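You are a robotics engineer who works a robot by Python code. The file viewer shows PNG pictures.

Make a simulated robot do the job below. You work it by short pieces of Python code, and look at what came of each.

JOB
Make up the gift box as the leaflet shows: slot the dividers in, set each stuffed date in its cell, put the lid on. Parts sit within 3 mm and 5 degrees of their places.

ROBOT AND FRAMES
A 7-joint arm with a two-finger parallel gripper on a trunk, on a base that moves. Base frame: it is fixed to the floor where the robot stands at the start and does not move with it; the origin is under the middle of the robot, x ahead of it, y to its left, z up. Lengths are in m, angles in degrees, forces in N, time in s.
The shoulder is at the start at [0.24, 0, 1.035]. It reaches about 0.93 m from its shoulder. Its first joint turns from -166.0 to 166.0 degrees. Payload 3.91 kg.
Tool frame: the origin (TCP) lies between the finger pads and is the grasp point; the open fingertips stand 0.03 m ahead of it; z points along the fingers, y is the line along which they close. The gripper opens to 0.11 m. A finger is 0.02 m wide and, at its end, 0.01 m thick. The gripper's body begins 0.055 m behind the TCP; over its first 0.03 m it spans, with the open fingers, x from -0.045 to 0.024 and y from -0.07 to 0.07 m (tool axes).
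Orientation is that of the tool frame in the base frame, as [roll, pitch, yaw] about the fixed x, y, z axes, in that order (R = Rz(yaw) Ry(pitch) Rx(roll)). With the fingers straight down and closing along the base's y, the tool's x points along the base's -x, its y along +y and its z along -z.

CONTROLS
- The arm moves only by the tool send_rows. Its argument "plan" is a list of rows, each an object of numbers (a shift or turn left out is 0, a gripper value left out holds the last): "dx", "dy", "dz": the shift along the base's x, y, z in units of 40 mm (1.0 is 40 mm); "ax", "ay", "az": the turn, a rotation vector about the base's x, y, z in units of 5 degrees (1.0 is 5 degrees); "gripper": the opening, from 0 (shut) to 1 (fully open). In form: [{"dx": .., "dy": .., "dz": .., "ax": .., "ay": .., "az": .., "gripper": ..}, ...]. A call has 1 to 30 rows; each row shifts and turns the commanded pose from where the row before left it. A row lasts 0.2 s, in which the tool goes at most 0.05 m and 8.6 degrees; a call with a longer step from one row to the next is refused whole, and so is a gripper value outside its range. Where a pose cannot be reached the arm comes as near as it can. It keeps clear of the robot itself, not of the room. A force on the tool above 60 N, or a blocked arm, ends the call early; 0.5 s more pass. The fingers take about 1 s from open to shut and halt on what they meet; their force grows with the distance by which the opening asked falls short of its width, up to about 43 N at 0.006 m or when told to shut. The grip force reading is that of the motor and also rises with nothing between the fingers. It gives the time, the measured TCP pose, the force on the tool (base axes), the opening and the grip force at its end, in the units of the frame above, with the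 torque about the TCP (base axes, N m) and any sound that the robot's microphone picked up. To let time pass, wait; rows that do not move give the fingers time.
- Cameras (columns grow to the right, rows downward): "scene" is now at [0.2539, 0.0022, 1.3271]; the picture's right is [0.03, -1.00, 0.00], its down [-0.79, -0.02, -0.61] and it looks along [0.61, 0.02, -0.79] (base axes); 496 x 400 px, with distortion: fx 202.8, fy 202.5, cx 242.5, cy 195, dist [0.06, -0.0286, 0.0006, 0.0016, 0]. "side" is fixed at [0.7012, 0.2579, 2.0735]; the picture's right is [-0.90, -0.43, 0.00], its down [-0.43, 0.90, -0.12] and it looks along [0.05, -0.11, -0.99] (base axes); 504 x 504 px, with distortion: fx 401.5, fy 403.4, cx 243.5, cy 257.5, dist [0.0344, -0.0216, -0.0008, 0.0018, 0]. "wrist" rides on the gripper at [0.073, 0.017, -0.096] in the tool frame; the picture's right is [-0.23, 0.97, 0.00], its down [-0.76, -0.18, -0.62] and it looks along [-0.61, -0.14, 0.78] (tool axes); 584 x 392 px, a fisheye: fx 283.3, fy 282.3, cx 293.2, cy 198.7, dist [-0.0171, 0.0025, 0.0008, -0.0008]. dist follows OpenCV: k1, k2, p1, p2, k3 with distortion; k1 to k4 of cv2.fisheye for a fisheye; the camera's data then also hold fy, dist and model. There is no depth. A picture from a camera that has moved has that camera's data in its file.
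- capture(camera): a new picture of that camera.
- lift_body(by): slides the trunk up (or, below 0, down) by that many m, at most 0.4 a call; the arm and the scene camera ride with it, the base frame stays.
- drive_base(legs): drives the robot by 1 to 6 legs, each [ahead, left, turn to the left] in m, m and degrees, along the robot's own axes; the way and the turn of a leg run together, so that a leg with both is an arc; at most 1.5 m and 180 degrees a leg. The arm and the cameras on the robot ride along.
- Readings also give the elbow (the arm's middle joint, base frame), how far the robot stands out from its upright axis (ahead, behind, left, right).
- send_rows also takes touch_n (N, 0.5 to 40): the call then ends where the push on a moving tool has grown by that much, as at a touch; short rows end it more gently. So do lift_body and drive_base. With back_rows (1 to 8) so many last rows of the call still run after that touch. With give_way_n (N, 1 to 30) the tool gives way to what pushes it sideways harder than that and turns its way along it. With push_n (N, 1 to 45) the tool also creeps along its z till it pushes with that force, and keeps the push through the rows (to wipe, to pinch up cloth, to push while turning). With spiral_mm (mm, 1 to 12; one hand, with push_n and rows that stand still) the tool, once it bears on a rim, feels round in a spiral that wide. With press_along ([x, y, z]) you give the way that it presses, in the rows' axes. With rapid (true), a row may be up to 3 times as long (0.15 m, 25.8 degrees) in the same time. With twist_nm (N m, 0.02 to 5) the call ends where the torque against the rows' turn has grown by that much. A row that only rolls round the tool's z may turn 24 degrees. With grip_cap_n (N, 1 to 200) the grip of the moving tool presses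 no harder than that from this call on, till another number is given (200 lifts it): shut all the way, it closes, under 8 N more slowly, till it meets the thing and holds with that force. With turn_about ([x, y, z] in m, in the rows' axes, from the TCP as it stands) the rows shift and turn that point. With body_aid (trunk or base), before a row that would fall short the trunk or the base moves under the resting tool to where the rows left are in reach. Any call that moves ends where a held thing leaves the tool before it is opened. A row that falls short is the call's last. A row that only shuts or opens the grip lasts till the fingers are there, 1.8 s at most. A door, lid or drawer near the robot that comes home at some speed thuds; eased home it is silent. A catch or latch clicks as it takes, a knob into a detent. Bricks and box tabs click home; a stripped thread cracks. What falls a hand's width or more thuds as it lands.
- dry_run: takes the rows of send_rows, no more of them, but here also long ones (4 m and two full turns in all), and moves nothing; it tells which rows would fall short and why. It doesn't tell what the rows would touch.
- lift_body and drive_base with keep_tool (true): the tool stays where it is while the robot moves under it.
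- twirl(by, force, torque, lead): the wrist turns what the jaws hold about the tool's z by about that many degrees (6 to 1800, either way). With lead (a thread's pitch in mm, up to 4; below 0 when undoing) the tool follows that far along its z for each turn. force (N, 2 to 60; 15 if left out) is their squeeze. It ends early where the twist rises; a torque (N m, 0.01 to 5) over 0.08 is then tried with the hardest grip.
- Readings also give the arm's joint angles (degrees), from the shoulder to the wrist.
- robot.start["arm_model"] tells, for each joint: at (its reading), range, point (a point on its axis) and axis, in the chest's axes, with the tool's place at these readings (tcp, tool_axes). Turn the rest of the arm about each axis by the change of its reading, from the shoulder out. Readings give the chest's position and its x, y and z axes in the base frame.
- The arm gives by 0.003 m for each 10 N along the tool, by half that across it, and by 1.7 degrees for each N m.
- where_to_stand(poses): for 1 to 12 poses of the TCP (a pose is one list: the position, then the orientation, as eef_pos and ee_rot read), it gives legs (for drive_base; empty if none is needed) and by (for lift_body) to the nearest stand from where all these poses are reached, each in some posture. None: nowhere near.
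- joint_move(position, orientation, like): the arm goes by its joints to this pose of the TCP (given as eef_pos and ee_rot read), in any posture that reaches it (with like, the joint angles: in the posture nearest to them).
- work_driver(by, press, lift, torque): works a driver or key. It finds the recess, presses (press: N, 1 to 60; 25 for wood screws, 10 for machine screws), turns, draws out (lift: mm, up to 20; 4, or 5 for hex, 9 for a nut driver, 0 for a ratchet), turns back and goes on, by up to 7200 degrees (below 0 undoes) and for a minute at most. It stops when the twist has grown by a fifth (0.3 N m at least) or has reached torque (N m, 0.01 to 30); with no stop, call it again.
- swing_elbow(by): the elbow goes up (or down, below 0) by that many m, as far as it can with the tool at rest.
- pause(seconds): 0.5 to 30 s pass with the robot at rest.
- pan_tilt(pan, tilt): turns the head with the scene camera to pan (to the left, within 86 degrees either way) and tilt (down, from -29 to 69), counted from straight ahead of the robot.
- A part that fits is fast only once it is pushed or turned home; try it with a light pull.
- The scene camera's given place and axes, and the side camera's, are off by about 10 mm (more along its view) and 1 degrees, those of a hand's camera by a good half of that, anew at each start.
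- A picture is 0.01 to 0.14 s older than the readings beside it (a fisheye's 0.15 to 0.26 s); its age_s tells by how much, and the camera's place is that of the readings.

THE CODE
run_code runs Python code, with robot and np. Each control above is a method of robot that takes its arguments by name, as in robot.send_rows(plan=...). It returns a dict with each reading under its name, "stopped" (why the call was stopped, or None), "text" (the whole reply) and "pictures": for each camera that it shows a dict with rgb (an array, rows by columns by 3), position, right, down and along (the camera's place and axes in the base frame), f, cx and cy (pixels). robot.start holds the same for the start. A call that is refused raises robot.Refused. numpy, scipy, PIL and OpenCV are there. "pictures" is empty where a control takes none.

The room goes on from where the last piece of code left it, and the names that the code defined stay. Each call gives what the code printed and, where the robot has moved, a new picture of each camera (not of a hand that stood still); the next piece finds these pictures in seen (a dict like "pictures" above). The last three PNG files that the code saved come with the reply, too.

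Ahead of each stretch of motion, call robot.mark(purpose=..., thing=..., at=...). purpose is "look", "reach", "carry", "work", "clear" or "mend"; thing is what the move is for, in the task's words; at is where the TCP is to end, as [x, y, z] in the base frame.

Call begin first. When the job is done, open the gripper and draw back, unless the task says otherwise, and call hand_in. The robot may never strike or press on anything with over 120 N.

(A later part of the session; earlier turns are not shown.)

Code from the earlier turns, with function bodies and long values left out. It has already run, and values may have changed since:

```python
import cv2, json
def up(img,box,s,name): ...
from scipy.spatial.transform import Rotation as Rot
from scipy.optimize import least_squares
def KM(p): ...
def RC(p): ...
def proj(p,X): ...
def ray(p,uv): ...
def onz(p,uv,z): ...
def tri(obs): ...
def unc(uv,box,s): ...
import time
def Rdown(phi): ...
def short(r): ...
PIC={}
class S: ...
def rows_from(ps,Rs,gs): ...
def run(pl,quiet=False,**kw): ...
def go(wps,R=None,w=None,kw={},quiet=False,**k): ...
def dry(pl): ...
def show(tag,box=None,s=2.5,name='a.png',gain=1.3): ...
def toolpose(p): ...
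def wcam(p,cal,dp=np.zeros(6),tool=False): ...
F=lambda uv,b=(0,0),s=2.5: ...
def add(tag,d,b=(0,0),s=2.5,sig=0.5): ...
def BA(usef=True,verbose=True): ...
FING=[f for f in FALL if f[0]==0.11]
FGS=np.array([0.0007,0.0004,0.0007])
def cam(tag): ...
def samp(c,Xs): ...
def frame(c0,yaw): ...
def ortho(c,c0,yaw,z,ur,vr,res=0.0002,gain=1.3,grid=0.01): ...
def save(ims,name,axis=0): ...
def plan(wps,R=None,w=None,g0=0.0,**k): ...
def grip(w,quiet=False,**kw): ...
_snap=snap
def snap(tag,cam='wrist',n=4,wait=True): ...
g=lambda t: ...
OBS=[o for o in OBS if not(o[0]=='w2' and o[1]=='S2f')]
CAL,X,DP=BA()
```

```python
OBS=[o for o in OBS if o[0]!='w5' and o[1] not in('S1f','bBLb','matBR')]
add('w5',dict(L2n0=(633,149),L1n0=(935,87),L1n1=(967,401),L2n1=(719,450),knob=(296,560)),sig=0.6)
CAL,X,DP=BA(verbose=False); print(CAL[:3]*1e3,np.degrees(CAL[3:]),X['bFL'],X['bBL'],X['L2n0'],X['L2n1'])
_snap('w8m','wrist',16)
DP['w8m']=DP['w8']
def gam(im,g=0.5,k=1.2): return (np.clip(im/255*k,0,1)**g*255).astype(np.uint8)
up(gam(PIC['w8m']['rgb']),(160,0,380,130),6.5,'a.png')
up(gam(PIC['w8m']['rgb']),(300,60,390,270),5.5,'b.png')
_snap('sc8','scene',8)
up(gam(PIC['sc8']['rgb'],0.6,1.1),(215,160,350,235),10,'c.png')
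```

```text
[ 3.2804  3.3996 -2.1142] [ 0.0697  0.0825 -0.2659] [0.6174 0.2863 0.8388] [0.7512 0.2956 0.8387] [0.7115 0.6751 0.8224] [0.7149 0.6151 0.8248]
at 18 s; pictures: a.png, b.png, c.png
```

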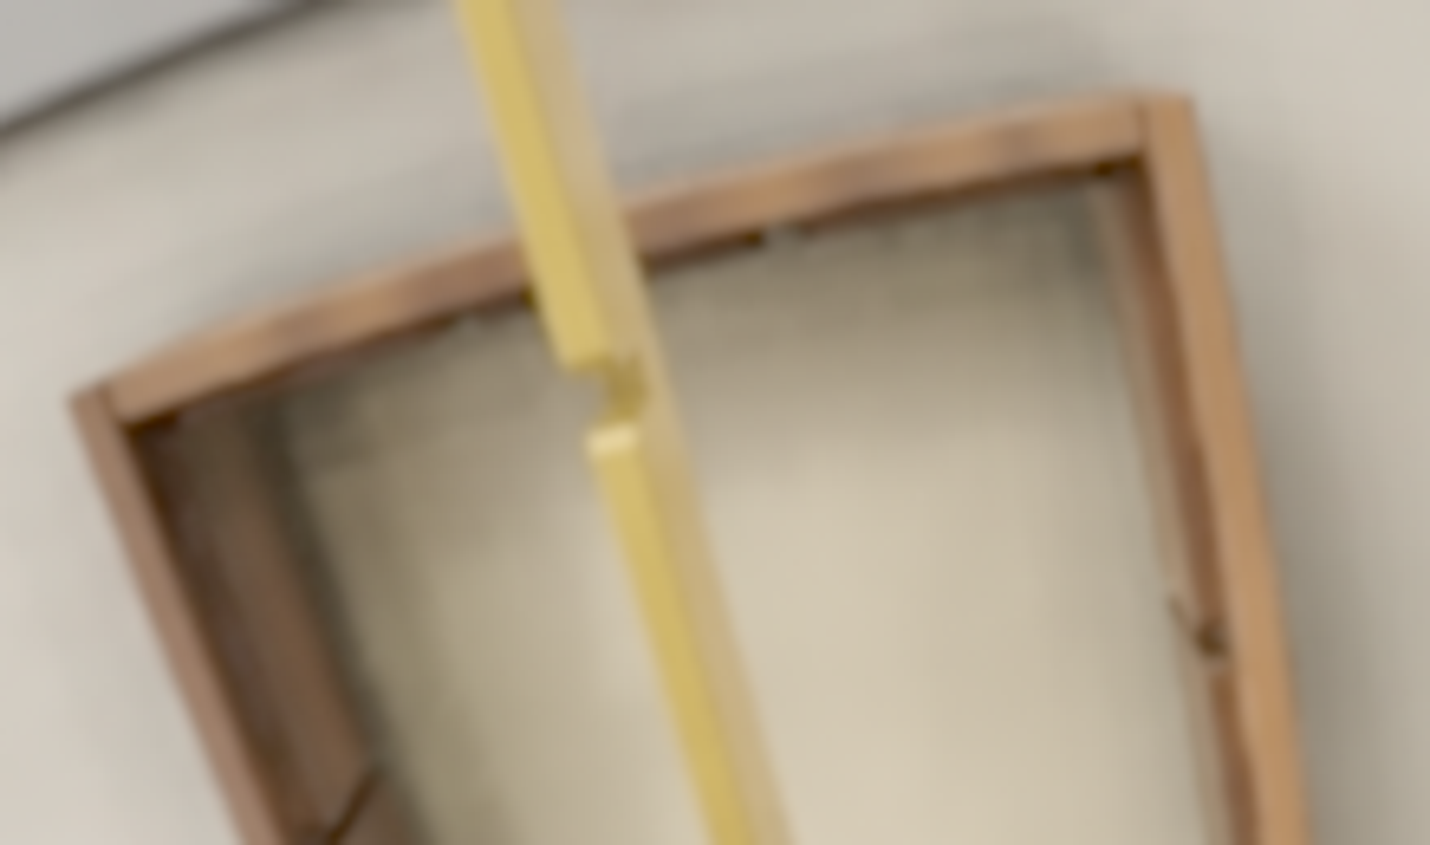

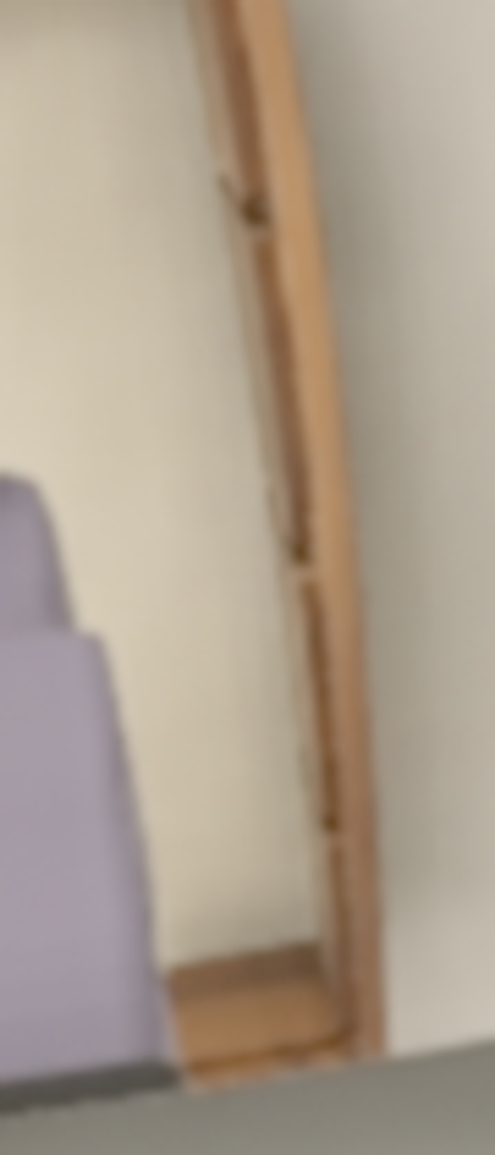

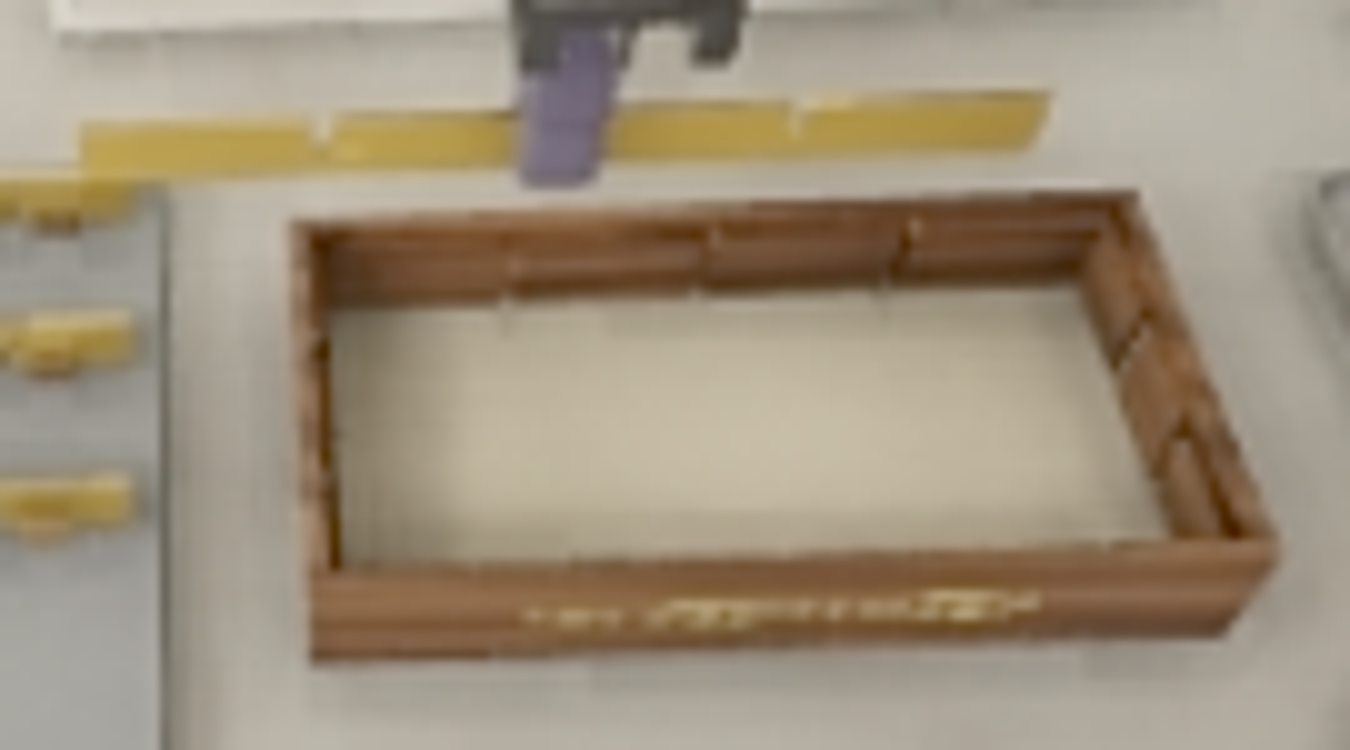

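```python
from scipy.ndimage import map_coordinates, gaussian_filter1d
def wood(im):  # 'redness' contrast that ignores soft shadow
    return (im[...,0]-im[...,2])/(im.sum(-1)+30)*300
def lum(im): return im.mean(-1)
def hidden(uv,w=0.004):
    """is the pixel covered by the gripper (body or fingers at opening w)?"""
    uv=np.atleast_2d(uv); body=uv[:,1]>np.interp(uv[:,0],[90,110,200,300,400,470,505],[330,281,276,264,247,231,287])-5
    body&=(uv[:,0]>85)&(uv[:,0]<515)
    ct=wcam(PIC['w4'],CAL,tool=True); out=body|(uv[:,0]<4)|(uv[:,0]>579)|(uv[:,1]<4)|(uv[:,1]>387)|(np.hypot(uv[:,0]-293,uv[:,1]-199)>288)
    for sy in (-1,1):
        pts=[[sx*0.011,sy*(w/2+t),z] for sx in(-1,1) for z,tt in((0.031,0.011),(0.01,0.017),(-0.06,0.022)) for t in(-0.001,tt)]
        h=cv2.convexHull(proj(ct,pts).astype(np.float32))
        out|=np.array([cv2.pointPolygonTest(h,(float(a),float(b)),True)>-3 for a,b in uv])
    return out
def edgepts(c,A,B,n,feat,sign,out,half=4,mask=None,w=0.004):
    """edge points near the projected segment A-B; sign: of the feature's slope toward 3D direction out"""
    Xs=A+(B-A)*np.linspace(0,1,n)[:,None]; uv=proj(c,Xs); t=proj(c,Xs+(B-A)/np.linalg.norm(B-A)*1e-4)-uv; t/=np.linalg.norm(t,axis=1)[:,None]
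    nn=np.c_[-t[:,1],t[:,0]]; o=proj(c,Xs+np.array(out)*1e-4)-uv; nn*=np.sign((nn*o).sum(1))[:,None]
    ok=~hidden(uv,w) if c['model']=='fisheye' else np.ones(n,bool)
    if mask is not None: ok&=~mask(uv)
    Fm=feat(np.asarray(c['rgb'],float)); s=np.arange(-half-2,half+2.01,0.25); res=[]
    for i in np.where(ok)[0]:
        pr=np.mean([map_coordinates(Fm,[uv[i,1]+nn[i,1]*s+k*t[i,1],uv[i,0]+nn[i,0]*s+k*t[i,0]],order=1) for k in(-1,0,1)],0)
        g=sign*gaussian_filter1d(pr,2.5,order=1); g[:8]=-1e9;g[-8:]=-1e9; j=np.argmax(g)
        if j<=8 or j>=len(s)-9 or g[j]<0.4: continue
        d=s[j]+0.25*0.5*(g[j-1]-g[j+1])/(g[j-1]-2*g[j]+g[j+1])
        res.append((i/(n-1),uv[i]+nn[i]*d,nn[i]))
    return res
def bx(B,u,v,z):
    o,eu,ev=frame(B[:2],B[2]); return o+u*eu+v*ev+np.array([0,0,z])
c=cam('w8m')
for uv in [(778,232),(468,316)]:
    q=onz(c,unc(uv,(160,0),6.5),0.830)[0]; o,eu,ev=frame((0.69,0.157),3.4); print((q-o)@eu,(q-o)@ev)
def boxedges(B):
    W,L,z=B[3:6]; o,eu,ev=frame(B[:2],B[2])
    return {'back':(bx(B,W/2,-L/2+.004,z),bx(B,W/2,L/2-.004,z),eu),'front':(bx(B,-W/2,-L/2+.004,z),bx(B,-W/2,L/2-.004,z),-eu),
            'left':(bx(B,-W/2+.004,L/2,z),bx(B,W/2-.004,L/2,z),ev),'right':(bx(B,-W/2+.004,-L/2,z),bx(B,W/2-.004,-L/2,z),-ev)}
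def divmask(uv): return (np.abs(uv[:,0]-(238+uv[:,1]*0.275))<15)&(uv[:,1]<175)
def fitbox(B,views,fix=(4,5),mask=divmask,w=0.004):
    B=np.array(B,float)
    for it in range(3):
        D=[]
        for t,es in views:
            c=cam(t) if isinstance(t,str) else t; E=boxedges(B)
            for e in es: D+=[(c,e,*q) for q in edgepts(c,*E[e][:2],50,lum,1,E[e][2],mask=mask,w=w)]
        free=[i for i in range(6) if i not in fix]
        def res(x):
            b=B.copy();b[free]=x;E=boxedges(b)
            return np.array([(proj(c,E[e][0]+(E[e][1]-E[e][0])*f)[0]-uv)@nn for c,e,f,uv,nn in D])
        so=least_squares(res,B[free],loss='soft_l1',f_scale=0.3,x_scale=np.array([1e-3,1e-3,0.3,1e-3,1e-3,1e-3])[free]); B[free]=so.x
    print('n',len(D),'rms',np.sqrt(np.mean(so.fun**2)).round(2),np.array2string(B,precision=5)); return B
B=np.array([0.6925,0.1607,3.6,0.134,0.261,0.8388])
B8=fitbox(B,[('w8m',['back','front','left'])])
B7=fitbox(B,[('w7b',['back','front'])],fix=(1,4,5))
B=B8
save([ortho(cam('w8m'),B[:2],B[2],z,(-0.075,0.075),(-0.14,0.14),0.00022,gain=2.6) for z in (0.8388,0.830)],'a.png')
```

```text
0.020850140814775753 0.12673134530483202
-0.016961362680445916 0.126390253652976
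n 113 rms 0.79 [0.69228 0.16108 3.36859 0.13564 0.261   0.8388 ]
n 34 rms 0.75 [0.69174 0.1607  2.90394 0.13791 0.261   0.8388 ]
at 18 s; pictures: a.png
```

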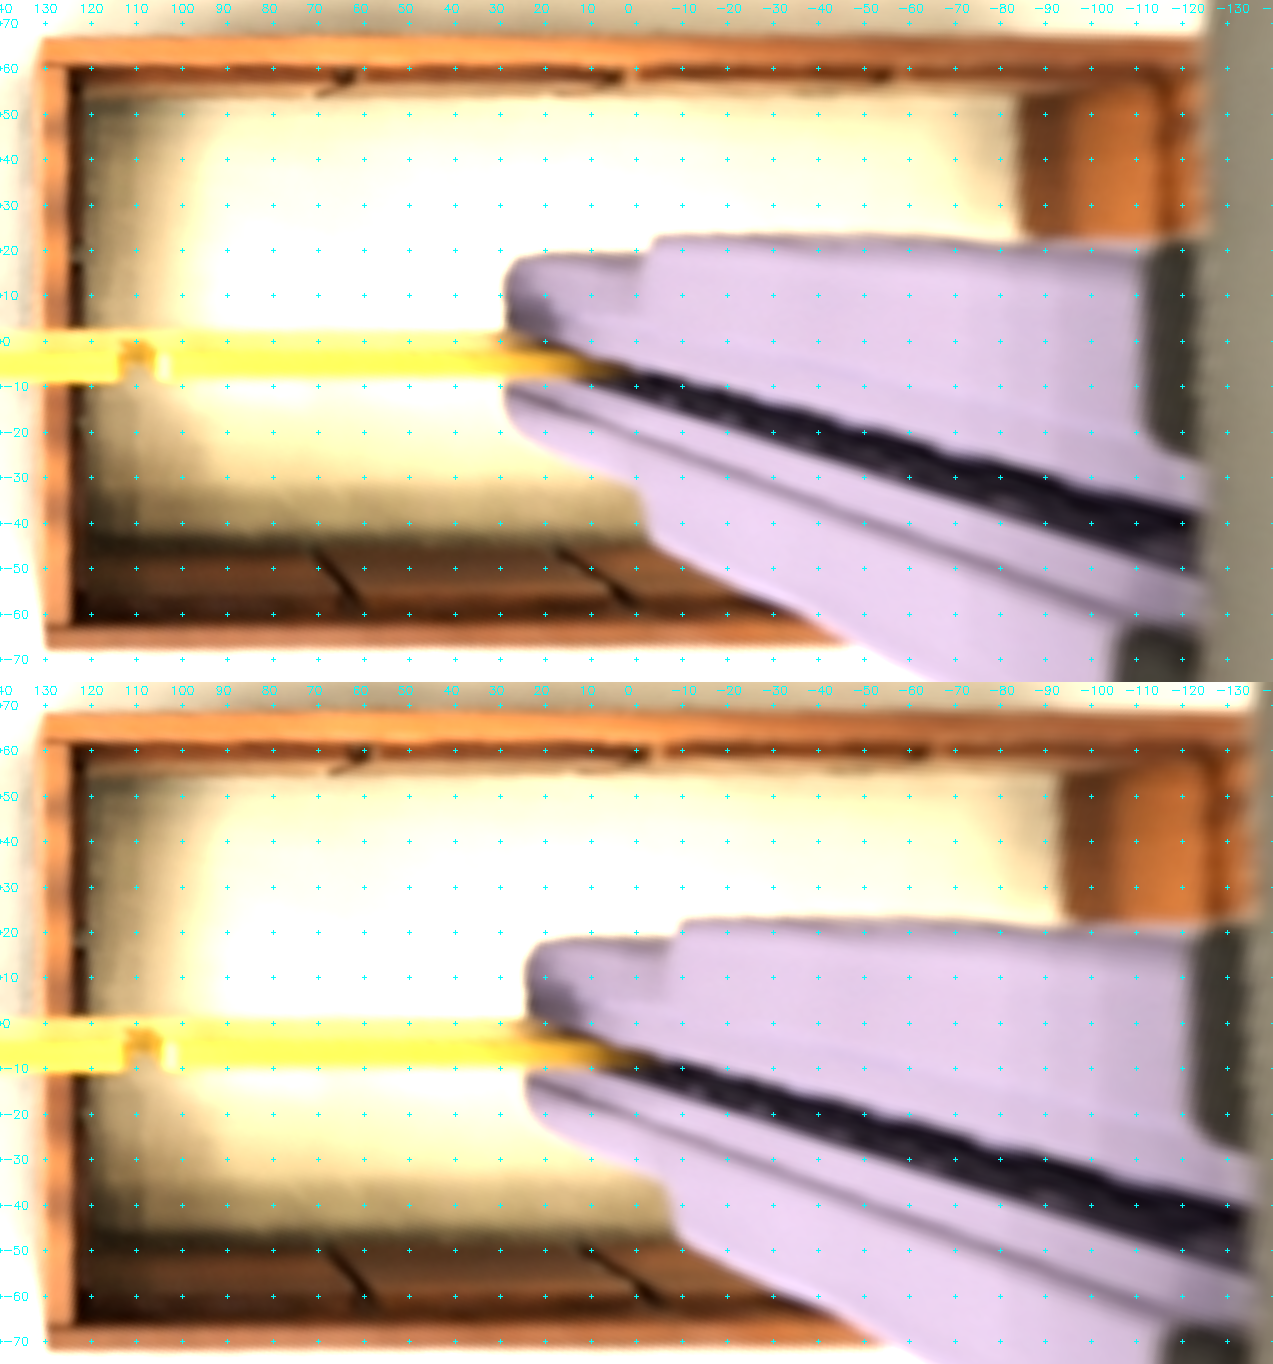

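```python
def chroma(im): return (im[...,0]-0.5*im[...,1]-0.5*im[...,2])
def fitbox(B,views,fix=(4,5),mask=divmask,w=0.004,feat=chroma,sign=-1):
    B=np.array(B,float)
    for it in range(3):
        D=[]
        for t,es in views:
            c=cam(t) if isinstance(t,str) else t; E=boxedges(B)
            for e in es: D+=[(c,e,*q) for q in edgepts(c,*E[e][:2],50,feat,sign,E[e][2],mask=mask,w=w,half=3)]
        free=[i for i in range(6) if i not in fix]
        def res(x):
            b=B.copy();b[free]=x;E=boxedges(b)
            return np.array([(proj(c,E[e][0]+(E[e][1]-E[e][0])*f)[0]-uv)@nn for c,e,f,uv,nn in D])
        so=least_squares(res,B[free],loss='soft_l1',f_scale=0.3,x_scale=np.array([1e-3,1e-3,0.3,1e-3,1e-3,1e-3])[free]); B[free]=so.x
    print('n',len(D),'rms',np.sqrt(np.mean(so.fun**2)).round(2),'med',np.median(np.abs(so.fun)).round(2),np.array2string(B,precision=5)); return B
blue=lambda im:im[...,2]
B[4]=0.262
B8=fitbox(B,[('w8m',['back','front','left'])])
B8b=fitbox(B,[('w8m',['back','front','left'])],feat=blue,sign=1)
B7=fitbox(B,[('w7b',['back','front'])],fix=(1,4,5))
B7=fitbox(B,[('w7b',['back','front'])],fix=(1,4,5),feat=blue,sign=1)
def toolview(tag,z=0.0165,xr=(0.0,0.085),yr=(-0.012,0.012),res=0.00007):
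    c=wcam(PIC[tag],CAL,tool=True); xs=np.arange(xr[1],xr[0],-res); ys=np.arange(yr[1],yr[0],-res)
    Xs=np.stack(np.broadcast_arrays(xs[None,:],ys[:,None],z),-1); im=np.ascontiguousarray(np.clip(samp(c,Xs)*1.3,0,255).astype(np.uint8))
    for x in np.arange(np.ceil(xr[0]/.005),np.floor(xr[1]/.005)+1)*.005:
        X_=int((xr[1]-x)/res); cv2.putText(im,'%d'%round(x*1e3),(X_-8,12),0,0.4,(0,255,255),1)
        for y in(-.005,0,.005): cv2.drawMarker(im,(X_,int((yr[1]-y)/res)),(0,255,255),0,7,1)
    return im
save([toolview(t) for t in('w5','w7b','w8m')],'a.png')
```

```text
n 119 rms 0.41 med 0.25 [0.69194 0.16239 3.52643 0.13446 0.262   0.8388 ]
n 117 rms 0.61 med 0.25 [0.69223 0.16077 3.41817 0.13537 0.262   0.8388 ]
n 38 rms 0.12 med 0.09 [0.69113 0.16108 3.28107 0.13526 0.262   0.8388 ]
n 38 rms 0.41 med 0.23 [0.69162 0.16108 3.28443 0.13634 0.262   0.8388 ]
at 18 s; pictures: a.png
```

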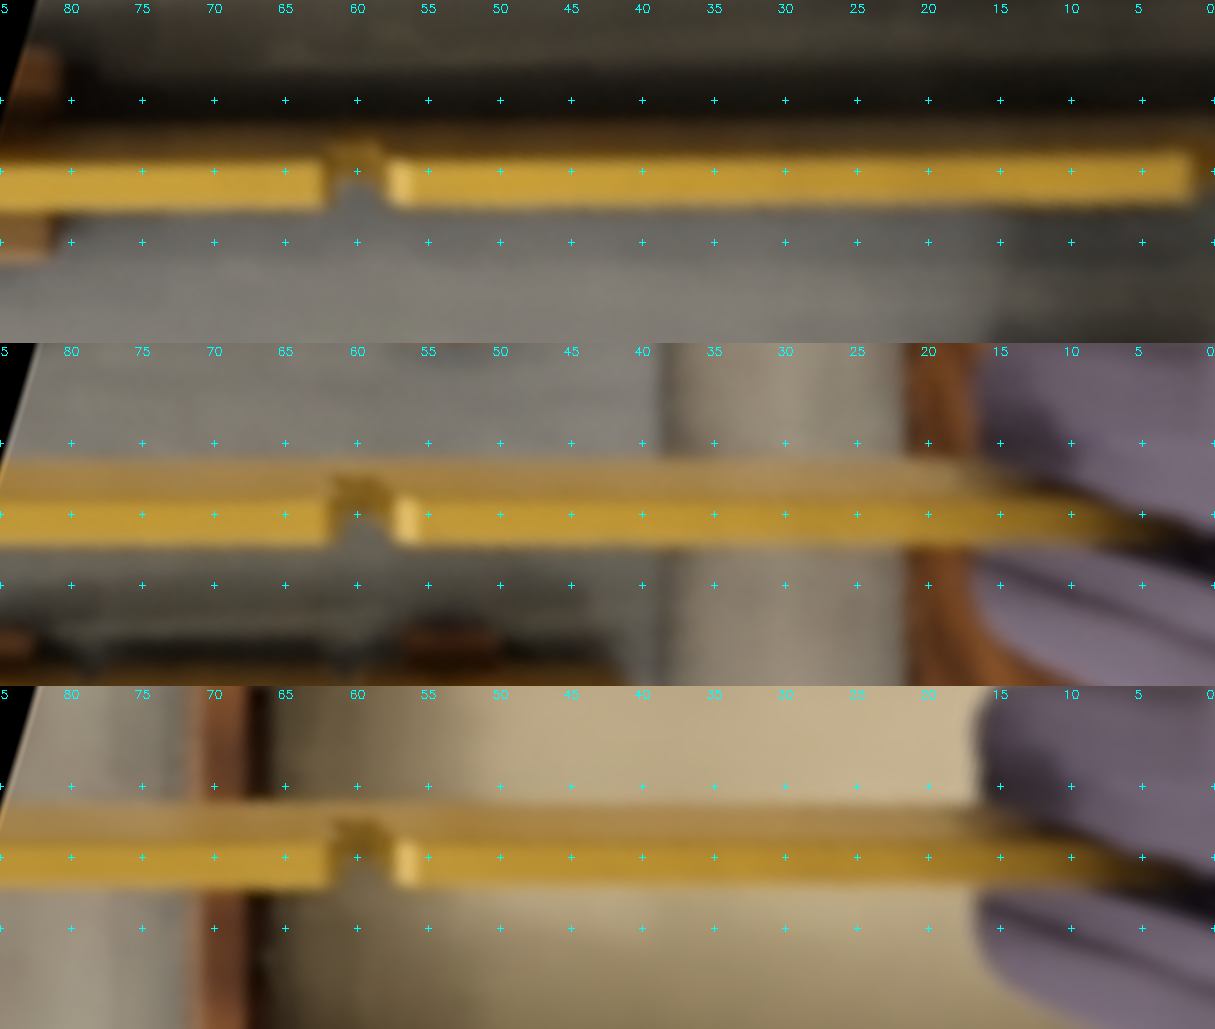

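```python
B=np.array([0.6920,0.1606,3.45,0.1345,0.262,0.8388])
def bl(B,p): 
    o,eu,ev=frame(B[:2],B[2]); p=np.array(p); return np.array([(p-o)@eu,(p-o)@ev,p[2]])
T=bx(B,0.0197,0.0014,0.882); print(T)
robot.mark(purpose='carry',thing='long divider',at=[T[0],T[1],0.842])
r=go([T+[0,0.004,0.03],T],Rdown(93.4),v=0.02)
snap('w9',n=8); print(bl(B,toolpose(PIC['w9'])[0]))
B9=fitbox(B,[('w9',['back','front'])],fix=(1,4,5))
B9=fitbox(B,[('w9',['back','front'])],fix=(1,3,4))
save([ortho(cam('w9'),B[:2],B[2],z,(-0.075,0.075),(-0.14,0.14),0.00022,gain=2.2) for z in (0.8388,0.8315)],'a.png')
```

```text
[0.7116 0.1632 0.882 ]
{'stopped': None, 'time_s': 19.7, 'eef_pos': [0.71, 0.1646, 0.8836], 'ee_rot': [179.9, 0.1, 93.5], 'force': [0.4, -0.9, -0.7], 'moment': [0.01, 0.0, -0.04], 'opening': 0.0021, 'grip_force': 43.6, 'joint angles': [73.3, 94.2, -84.8, 116.8, -84.2, 92.8, -49.8]}
    joints allow a turn about the tool's z of: [220.0, -120.0]
   err mm [-1.6  1.4  1.6] deg [-0.09 -0.11  0.1 ]
[0.0184 0.0029 0.8837]
n 74 rms 0.36 med 0.33 [0.69106 0.1606  3.57341 0.13735 0.262   0.8388 ]
n 72 rms 0.35 med 0.32 [0.69189 0.1606  3.57565 0.1345  0.262   0.84176]
at 20 s; pictures: scene, wrist, side, a.png
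```

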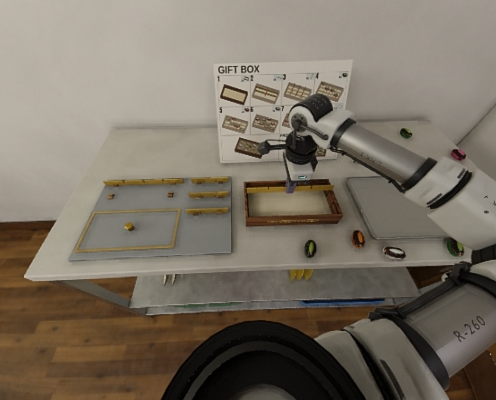

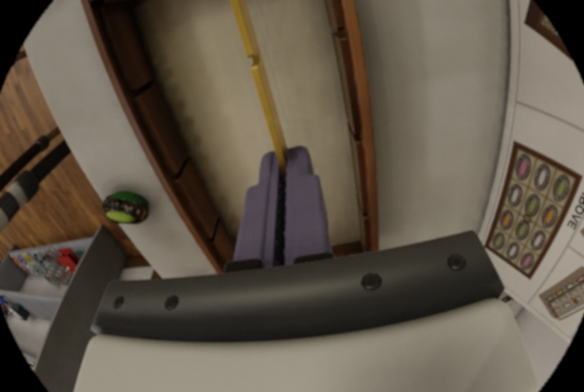

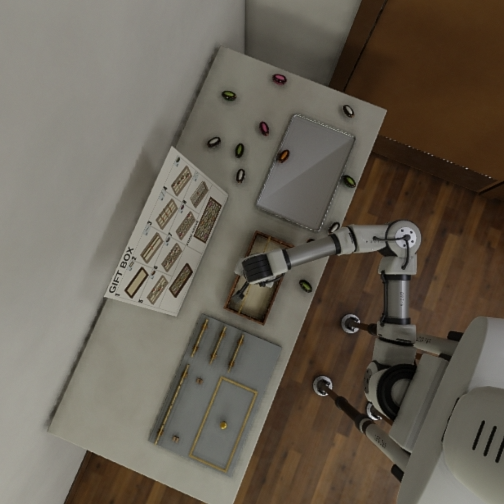

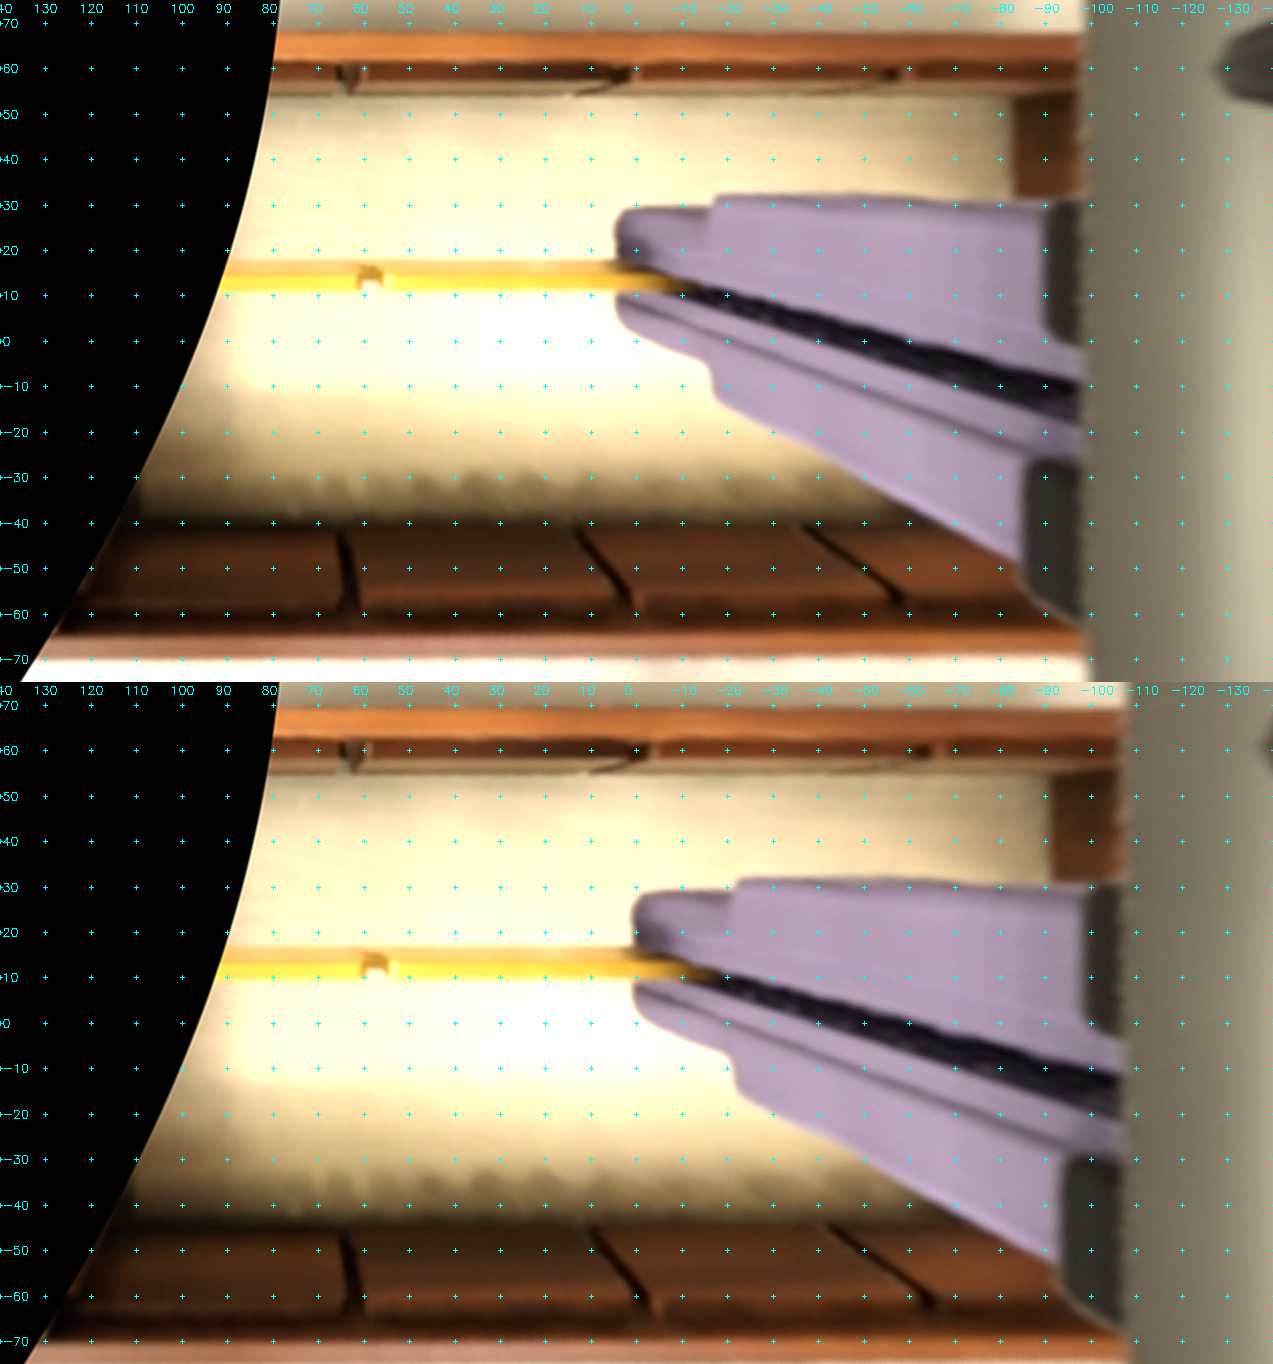

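```python
from scipy.sparse import lil_matrix
sift=cv2.SIFT_create(contrastThreshold=0.02)
FE={}
def feats(t,w):
    if t not in FE:
        g=cv2.cvtColor(np.clip(PIC[t]['rgb'],0,255).astype(np.float32),cv2.COLOR_RGB2GRAY); g=(np.clip(g/200,0,1)**0.7*255).astype(np.uint8)
        k,d=sift.detectAndCompute(g,None); uv=np.array([x.pt for x in k])-0.25; sz=np.array([x.size for x in k])
        ok=~hidden(uv,w)&(sz<9)
        if w<0.01: ok&=~divmask(uv)
        FE[t]=(uv[ok],d[ok])
    return FE[t]
WS=dict(w0=.11,w1=.11,w2=.075,w3=.055,w4=.04,w5=.036,w7b=.004,w8=.004,w9=.004)
def match(a,b):
    (ua,da),(ub,db)=feats(a,WS[a]),feats(b,WS[b]); out=[]
    ca,cb=cam(a),cam(b)
    for m,n in cv2.BFMatcher().knnMatch(da,db,2):
        if m.distance<0.75*n.distance:
            Xq,e=tri([(ca,ua[m.queryIdx]),(cb,ub[m.trainIdx])])
            if np.abs(e).max()<1.5 and -0.1<Xq[2]<1.2: out.append((ua[m.queryIdx],ub[m.trainIdx],Xq))
    return out
TIE=[]
for a,b in [('w0','w1'),('w1','w2'),('w2','w3'),('w3','w4'),('w4','w5'),('w3','w5'),('w7b','w8'),('w8','w9'),('w7b','w9'),('w4','w7b'),('w3','w7b')]:
    m=match(a,b); print(a,b,len(m)); TIE+=[(a,b,*q) for q in m]
EV=[('w7b',['back','front']),('w8',['back','front']),('w9',['back','front'])]
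def BA2(B,verbose=True,EV=EV):
    tags=sorted({o[0] for o in OBS}|{t for q in TIE for t in q[:2]}|{t for t,_ in EV}); names=sorted({o[1] for o in OBS})
    D={}
    for t,es in EV:
        c=cam(t);E=boxedges(B)
        for e in es:
            q=edgepts(c,*E[e][:2],40,chroma,-1,E[e][2],mask=divmask,w=WS[t],half=4)
            if q: D[t,e]=[np.array(z) for z in zip(*q)]
    X0=[X[n] if n in X else tri([(cam(o[0]),o[2]) for o in OBS if o[1]==n])[0] for n in names]
    x0=np.r_[CAL,np.zeros(3),B,0,np.ravel([DP.get(t,np.zeros(6)) for t in tags]),np.ravel(X0)]
    n0=16;n1=n0+6*len(tags)
    OB={t:(np.array([names.index(o[1]) for o in OBS if o[0]==t],int),np.array([o[2] for o in OBS if o[0]==t]),np.array([o[3] for o in OBS if o[0]==t])) for t in tags}
    TP={}
    for a,b,ua,ub,_ in TIE: TP.setdefault((a,b),[]).append(np.r_[ua,ub])
    TP={k:np.array(v) for k,v in TP.items()}
    zg=[[names.index(n) for n in g] for g in (['lFL','lFR','lBL','lBR'],['L1n0','L1n2','L2n0','L2n2','L2e','L1e','S1e','S2e','S3e','S2f','S3f'])]
    def res(x,parts=False):
        cal=x[:6];fg=x[6:9];b=x[9:15];dp=x[n0:n1].reshape(-1,6);Xx=x[n1:].reshape(-1,3)
        cams={t:wcam(PIC[t],cal,dp[i]) for i,t in enumerate(tags)}
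        r1=np.concatenate([((proj(cams[t],Xx[i])-uv)/sg[:,None]).ravel() for t,(i,uv,sg) in OB.items() if len(i)])
        ct=wcam(PIC['w4'],cal,tool=True)
        r2=np.concatenate([(proj(ct,[sx*(0.01+fg[0]),sy*(w/2+fg[1]),0.03+fg[2]])[0]-uv)/0.5 for w,sx,sy,uv in FING])
        E=boxedges(b)
        r3=np.concatenate([(((proj(cams[t],E[e][0]+(E[e][1]-E[e][0])*f[:,None])-uv)*nn).sum(1)+x[15])/0.45 for (t,e),(f,uv,nn) in D.items()])
        r4=[]
        for (a,b_),uv in TP.items():
            ra,rb=ray(cams[a],uv[:,:2]),ray(cams[b_],uv[:,2:]); t=cams[b_]['position']-cams[a]['position'];t/=np.linalg.norm(t)
            r4.append((np.cross(ra,rb)@t)/np.sqrt((np.cross(t,ra)**2).sum(1)+(np.cross(t,rb)**2).sum(1))*283/0.35)
        r4=np.concatenate(r4); r4=np.sign(r4)*np.sqrt(2*np.log1p(r4**2/2))
        r5=np.concatenate([(Xx[g,2]-Xx[g,2].mean())/0.0003 for g in zg]+[(Xx[names.index('bFL')]-bx(b,-b[3]/2,b[4]/2,b[5]))/0.0004,(Xx[names.index('bBL')]-bx(b,b[3]/2,b[4]/2,b[5]))/0.0004,[(b[4]-0.262)/1e-4,x[15]/0.3]])
        r6=np.concatenate([cal[:3]/0.005,cal[3:]/0.01,fg/FGS,(dp[:,:3]/0.0005).ravel(),(dp[:,3:]/0.0012).ravel()])
        return (r1,r2,r3,r4,r5,r6) if parts else np.concatenate([r1,r2,r3,r4,r5,r6])
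    xs=np.full(len(x0),1e-3);xs[11]=0.1;xs[15]=0.3
    so=least_squares(res,x0,x_scale=xs,max_nfev=15); x=so.x; sd=np.sqrt(np.diag(np.linalg.inv(so.jac.T@so.jac)))
    Xn=dict(zip(names,x[n1:].reshape(-1,3))); DPn=dict(zip(tags,x[n0:n1].reshape(-1,6)))
    if verbose:
        print([(len(q),round(float((q**2).sum()),1)) for q in res(x,True)])
        print('cal mm',x[:3]*1e3,sd[:3]*1e3,'deg',np.degrees(x[3:6]),np.degrees(sd[3:6]),'fg',x[6:9]*1e3,'bias',x[15]); print('box',np.array2string(x[9:15],precision=5),sd[9:15]*1e3)
        for t in tags: print(t,DPn[t][:3]*1e3,np.degrees(DPn[t][3:]), 'vs cmd',(toolpose(PIC[t])[0]+DPn[t][:3]-PIC[t]['cp'])*1e3 if 'cp' in PIC[t] else '')
        for n in ['L2n0','L2n1','L2n2','L1n0','L1n1','L1n2','knob','lFR','matFR','bFLb']: print(n,Xn[n])
    return x[:6],Xn,DPn,x[9:15]
t0=time.time(); CAL,X,DP,B2=BA2(np.array([0.6915,0.1606,3.5,0.1345,0.262,0.840])); print(time.time()-t0)
```

```text
w0 w1 52
w1 w2 11
w2 w3 0
w3 w4 14
w4 w5 39
w3 w5 6
w7b w8 68
w8 w9 60
w7b w9 11
w4 w7b 6
w3 w7b 16
[(176, 64.1), (8, 1.3), (148, 21.5), (283, 235.0), (23, 5.6), (63, 33.6)]
cal mm [ 4.4819  3.2092 -2.5584] [0.5337 0.3143 1.0478] deg [-0.0882 -0.228  -0.2318] [0.097  0.0683 0.0779] fg [-0.4513  0.7211  0.0547] bias -0.3196569987542144
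box [0.69252 0.16102 3.42641 0.13411 0.262   0.84212] [ 0.3945  0.6589 91.2023  0.7312  0.1     1.3282]
w0 [-0.1593  0.2015 -0.305 ] [ 0.0504  0.0645 -0.0305] vs cmd 
w1 [-0.2048 -0.5036 -0.0073] [-0.0412  0.0208 -0.0124] vs cmd [-0.3329  0.2113 -0.5576]
w2 [-0.2144  0.0588 -0.1416] [-0.0294  0.0047  0.025 ] vs cmd [ 0.2393  0.3358 -0.671 ]
w3 [-0.1578 -0.0492 -0.7769] [-0.0244  0.0581 -0.017 ] vs cmd [ 0.4074 -0.1349 -0.1151]
w4 [0.7133 0.1761 0.3597] [-0.0174 -0.0312  0.0014] vs cmd [ 0.4005  0.3065 -1.4189]
w5 [-0.0113 -0.116   0.9807] [ 0.0045 -0.0103  0.0052] vs cmd [0.0301 0.8217 1.9411]
w7b [ 0.3881  0.0591 -0.228 ] [ 0.0236 -0.0464  0.0405] vs cmd [ 1.4123  1.5971 -0.173 ]
w8 [-0.5703  0.2848  1.0714] [-0.0058  0.0314 -0.0255] vs cmd [1.1112 1.5068 0.2363]
w9 [ 0.2165 -0.1114 -0.9529] [-0.0652 -0.0316  0.009 ] vs cmd [-1.1778  1.3397  0.7586]
L2n0 [0.7118 0.6756 0.8254]
L2n1 [0.7151 0.6158 0.8269]
L2n2 [0.7189 0.5541 0.8255]
L1n0 [0.7613 0.6789 0.8255]
L1n1 [0.7651 0.6178 0.8249]
L1n2 [0.7688 0.5567 0.8255]
knob [0.6001 0.6024 0.8267]
lFR [0.5475 0.4744 0.8112]
matFR [0.5381 0.3231 0.8024]
bFLb [0.619  0.2875 0.801 ]
23.634066343307495
at 20 s; pictures: none, as the robot has not moved
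```

```python
B=B2.copy()
def tp(t): 
    a,R=toolpose(PIC[t]); d=DP.get(t,np.zeros(6)); return a+d[:3],Rot.from_rotvec(d[3:]).as_matrix()@R
a,R=tp('w9'); print(bl(B,a),np.degrees(np.arctan2(R[1,0],R[0,0])),R[2], tp('w5')[0])
save([toolview('w9',z=0.0162),ortho(cam('w9'),B[:2],B[2],0.8345,(0.048,0.072),(-0.007,0.078),0.00007,gain=2.2,grid=0.005)[:,:1214],ortho(cam('w9'),B[:2],B[2],0.8345,(-0.07,-0.046),(-0.007,0.078),0.00007,gain=3,grid=0.005)[:,:1214]][1:],'b.png')
save(toolview('w9',z=0.0162),'a.png')
save([ortho(cam(t),B[:2],B[2],0.8345,(0.045,0.075),(-0.135,0.135),0.0002,gain=2.2) for t in('w8','w9')]+[ortho(cam('w8'),B[:2],B[2],0.8345,(-0.035,0.035),(-0.135,0.135),0.0002,gain=3)],'c.png')
```

```text
[0.0181 0.0024 0.8828] 93.56609941749264 [-0.0037  0.0039 -1.    ] [0.715  0.6152 0.8419]
at 20 s; pictures: b.png, a.png, c.png
```

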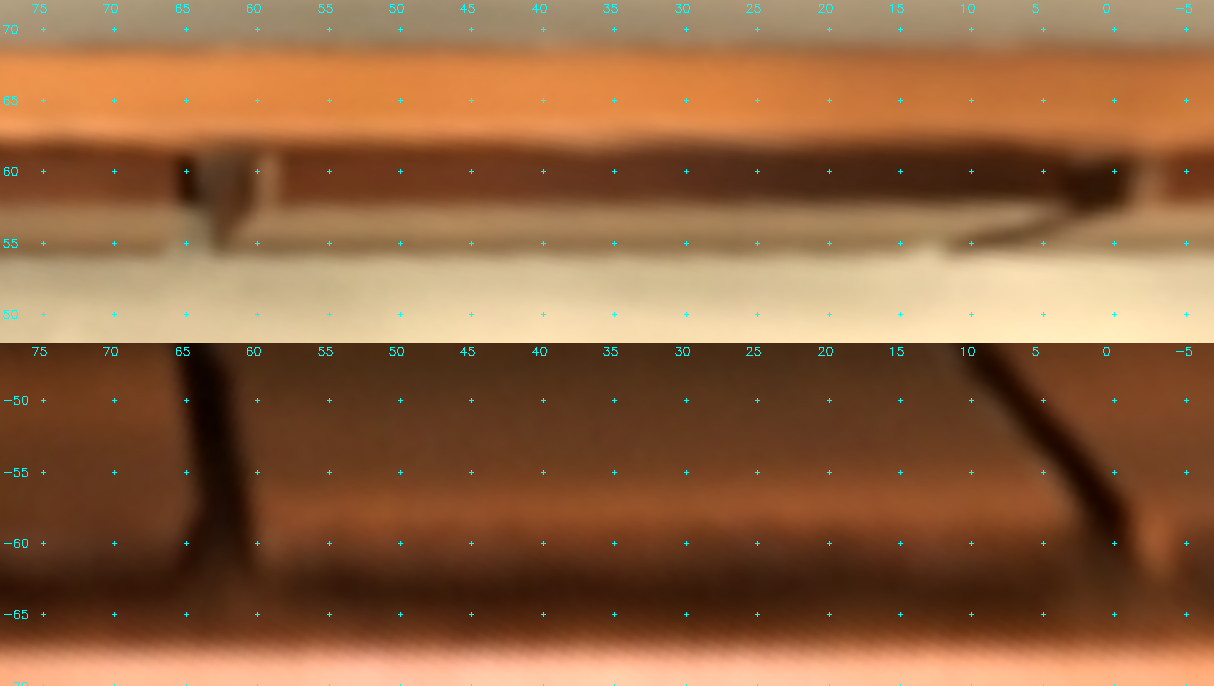

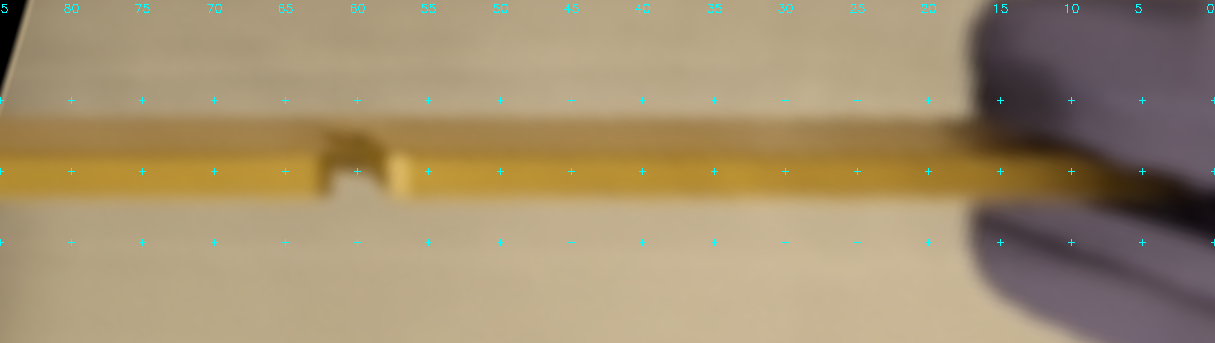

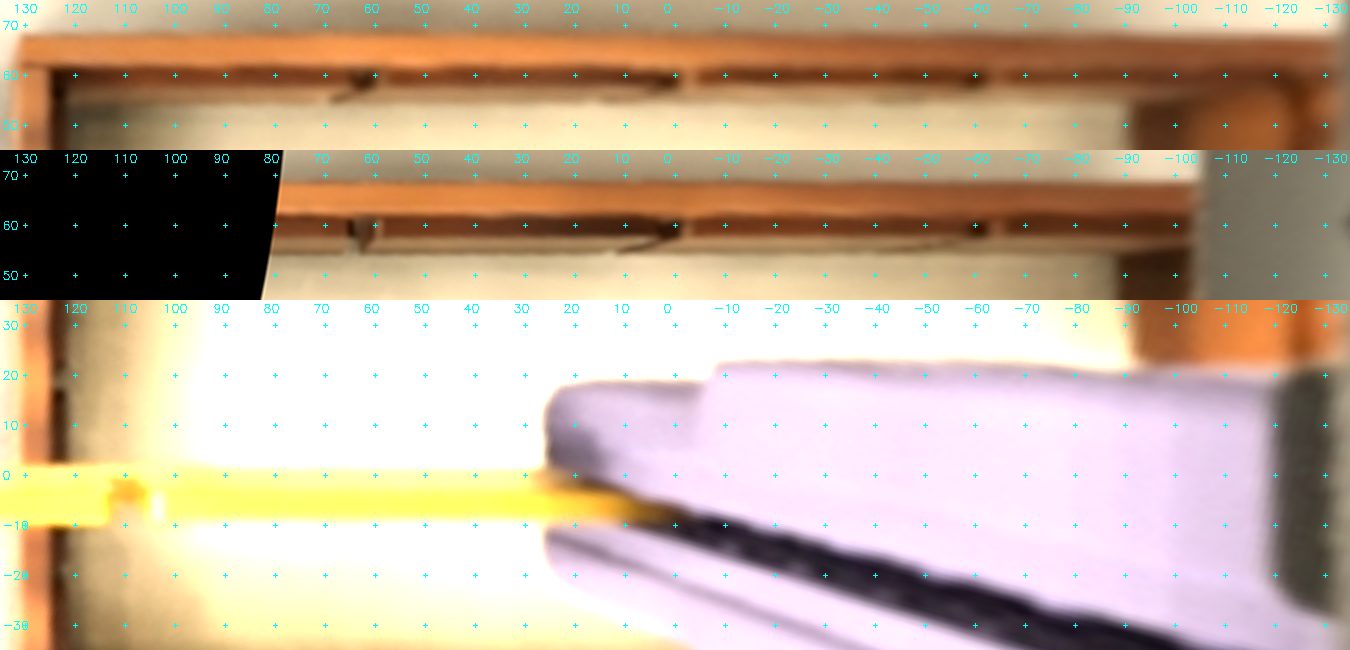

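```python
o,eu,ev=frame(B[:2],B[2])
T=S.p+eu*0.0014+ev*-0.0001; T[2]=0.8735
r=go([T],n=4,kw=dict(touch_n=4))
def slotv(c,B,v0,z=0.8345,u=0.0595):
    # centre of a side slot with its two chamfers, from the lining's top
    vs=np.arange(v0-0.008,v0+0.008,0.0001); o,eu,ev=frame(B[:2],B[2])
    return vs,samp(c,o+np.arange(u-.001,u+.0011,.0005)[:,None,None]*eu+vs[None,:,None]*ev+[0,0,z]).mean((0,2))
def check(t,mask=divmask,w=0.004,es=('back','front')):
    a,R=tp(t); b=fitbox(B,[(t,list(es))],fix=(1,3,4),mask=mask,w=w)
    print('tool in box',bl(b,a)*1e3,'over rim',(a[2]-b[5])*1e3,'yaw',np.degrees(np.arctan2(R[1,0],R[0,0]))-b[2]); return b
check('w9')
snap('w10',n=8); b=check('w10')
save([ortho(cam('w10'),b[:2],b[2],b[5]-0.0076,(0.048,0.072),(-0.007,0.078),0.00007,gain=2.2,grid=0.005)[:,:1214],toolview('w10',z=0.0162)[:,:1214]],'a.png')
```

```text
{'stopped': None, 'time_s': 21.5, 'eef_pos': [0.7135, 0.1638, 0.8715], 'ee_rot': [179.9, 0.1, 93.5], 'force': [0.1, -0.3, 0.1], 'moment': [0.02, -0.02, -0.01], 'opening': 0.0021, 'grip_force': 42.4, 'joint angles': [73.0, 93.5, -85.9, 116.4, -85.2, 92.1, -50.0]}
    joints allow a turn about the tool's z of: [220.0, -120.0]
   err mm [ 0.5  0.6 -2. ] deg [-0.09 -0.11  0.1 ]
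n 73 rms 0.15 med 0.11 [0.69243 0.16102 3.42347 0.13411 0.262   0.84169]
tool in box [ 18.145    2.4257 882.7586] over rim 41.06703224514374 yaw 90.1426282715839
n 69 rms 0.15 med 0.1 [0.69241 0.16102 3.49448 0.13411 0.262   0.84184]
tool in box [ 20.7269   1.8252 873.4173] over rim 31.573676678438133 yaw 90.16732616410799
at 22 s; pictures: scene, wrist, side, a.png
```

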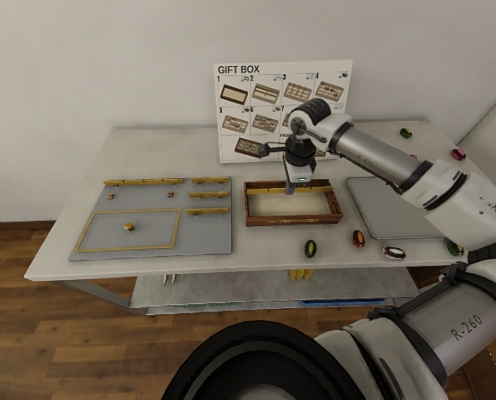

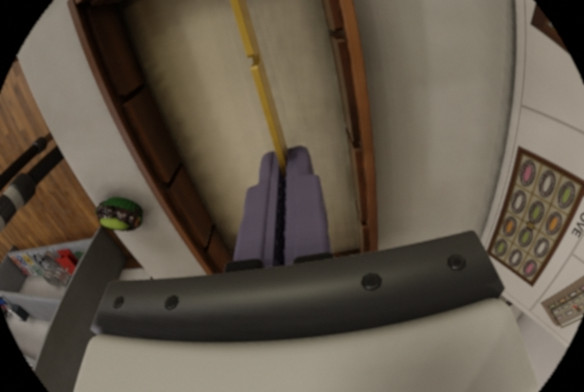

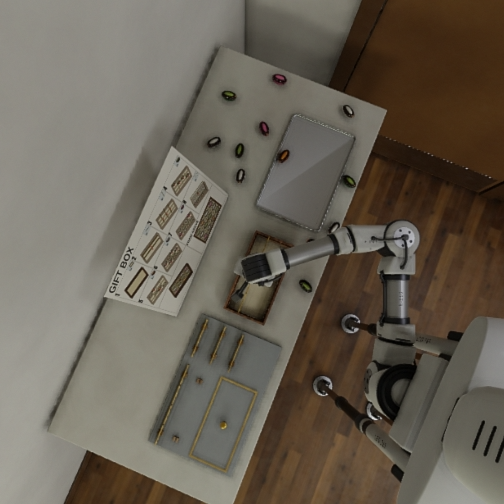

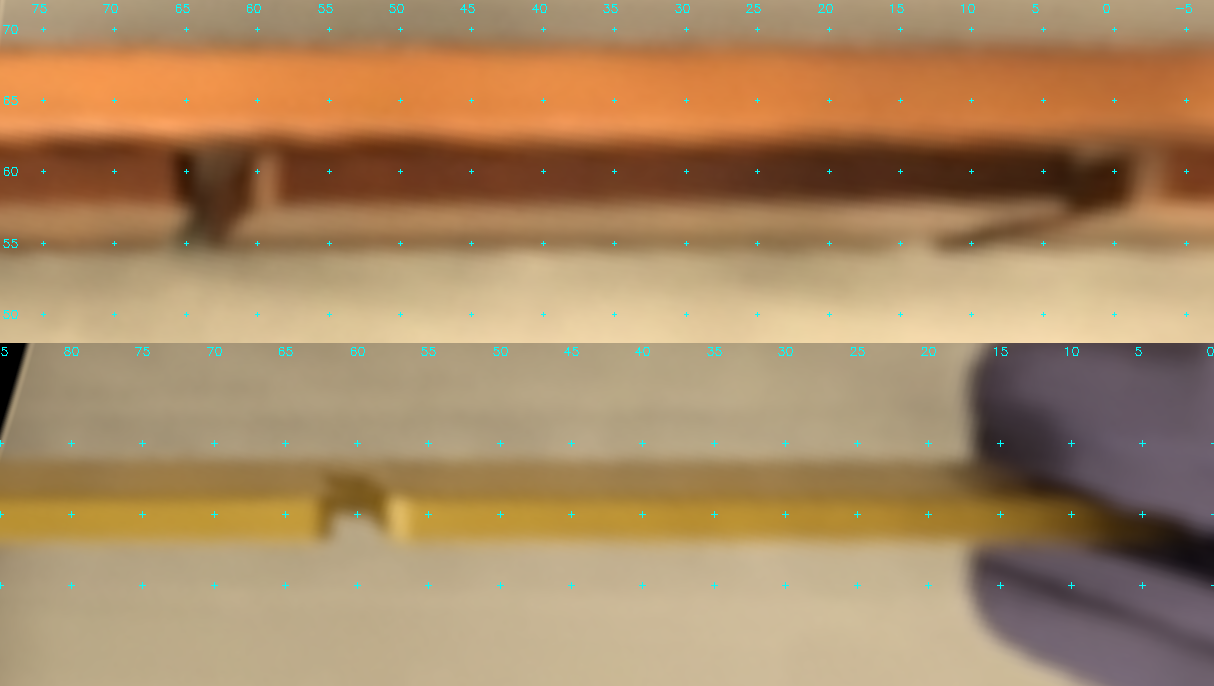

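```python
T=S.p-eu*0.0008; 
r=go([np.r_[T[:2],0.870],np.r_[T[:2],0.838]],n=12,rad=0.001,kw=dict(touch_n=5))
snap('w11',n=8); short(S.last); b=check('w11')
save([ortho(cam('w11'),b[:2],b[2],b[5]-0.0076,(0.048,0.072),(-0.007,0.078),0.00007,gain=2.2,grid=0.005)[:,:1214],toolview('w11',z=0.0162)[:,:1214]],'a.png')
```

```text
{'stopped': "stopped in row 4: the force on the tool changed by as much as was asked; the commanded pose now lies on the row's line, as far along as the tool got", 'time_s': 23.4, 'eef_pos': [0.7139, 0.1635, 0.8694], 'ee_rot': [179.8, 0.1, 93.5], 'force': [0.1, -0.7, 0.4], 'moment': [-0.02, 0.02, 0.0], 'opening': 0.0021, 'grip_force': 43.1, 'joint angles': [73.1, 93.4, -86.3, 116.6, -85.6, 91.8, -50.0]}
    joints allow a turn about the tool's z of: [220.0, -120.0]
    stopped in row 4: the force on the tool changed by as much as was asked; the commanded pose now lies on the row's line, as far along as the tool got
   err mm [0. 0. 0.] deg [0. 0. 0.]
{'stopped': None, 'time_s': 23.9, 'eef_pos': [0.7139, 0.1635, 0.8695], 'ee_rot': [179.8, 0.1, 93.5], 'force': [0.1, 0.0, -0.8], 'moment': [0.01, 0.0, -0.03], 'opening': 0.0021, 'grip_force': 42.9, 'joint angles': [73.1, 93.3, -86.3, 116.6, -85.6, 91.8, -50.0]}
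    mean force: [-0.05, 0.17, -0.16]
n 66 rms 0.18 med 0.16 [0.69425 0.16102 3.52394 0.13411 0.262   0.84199]
tool in box [ 19.6594   1.6415 869.4283] over rim 27.441026670889546 yaw 90.09078862565573
at 24 s; pictures: scene, wrist, side, a.png
```

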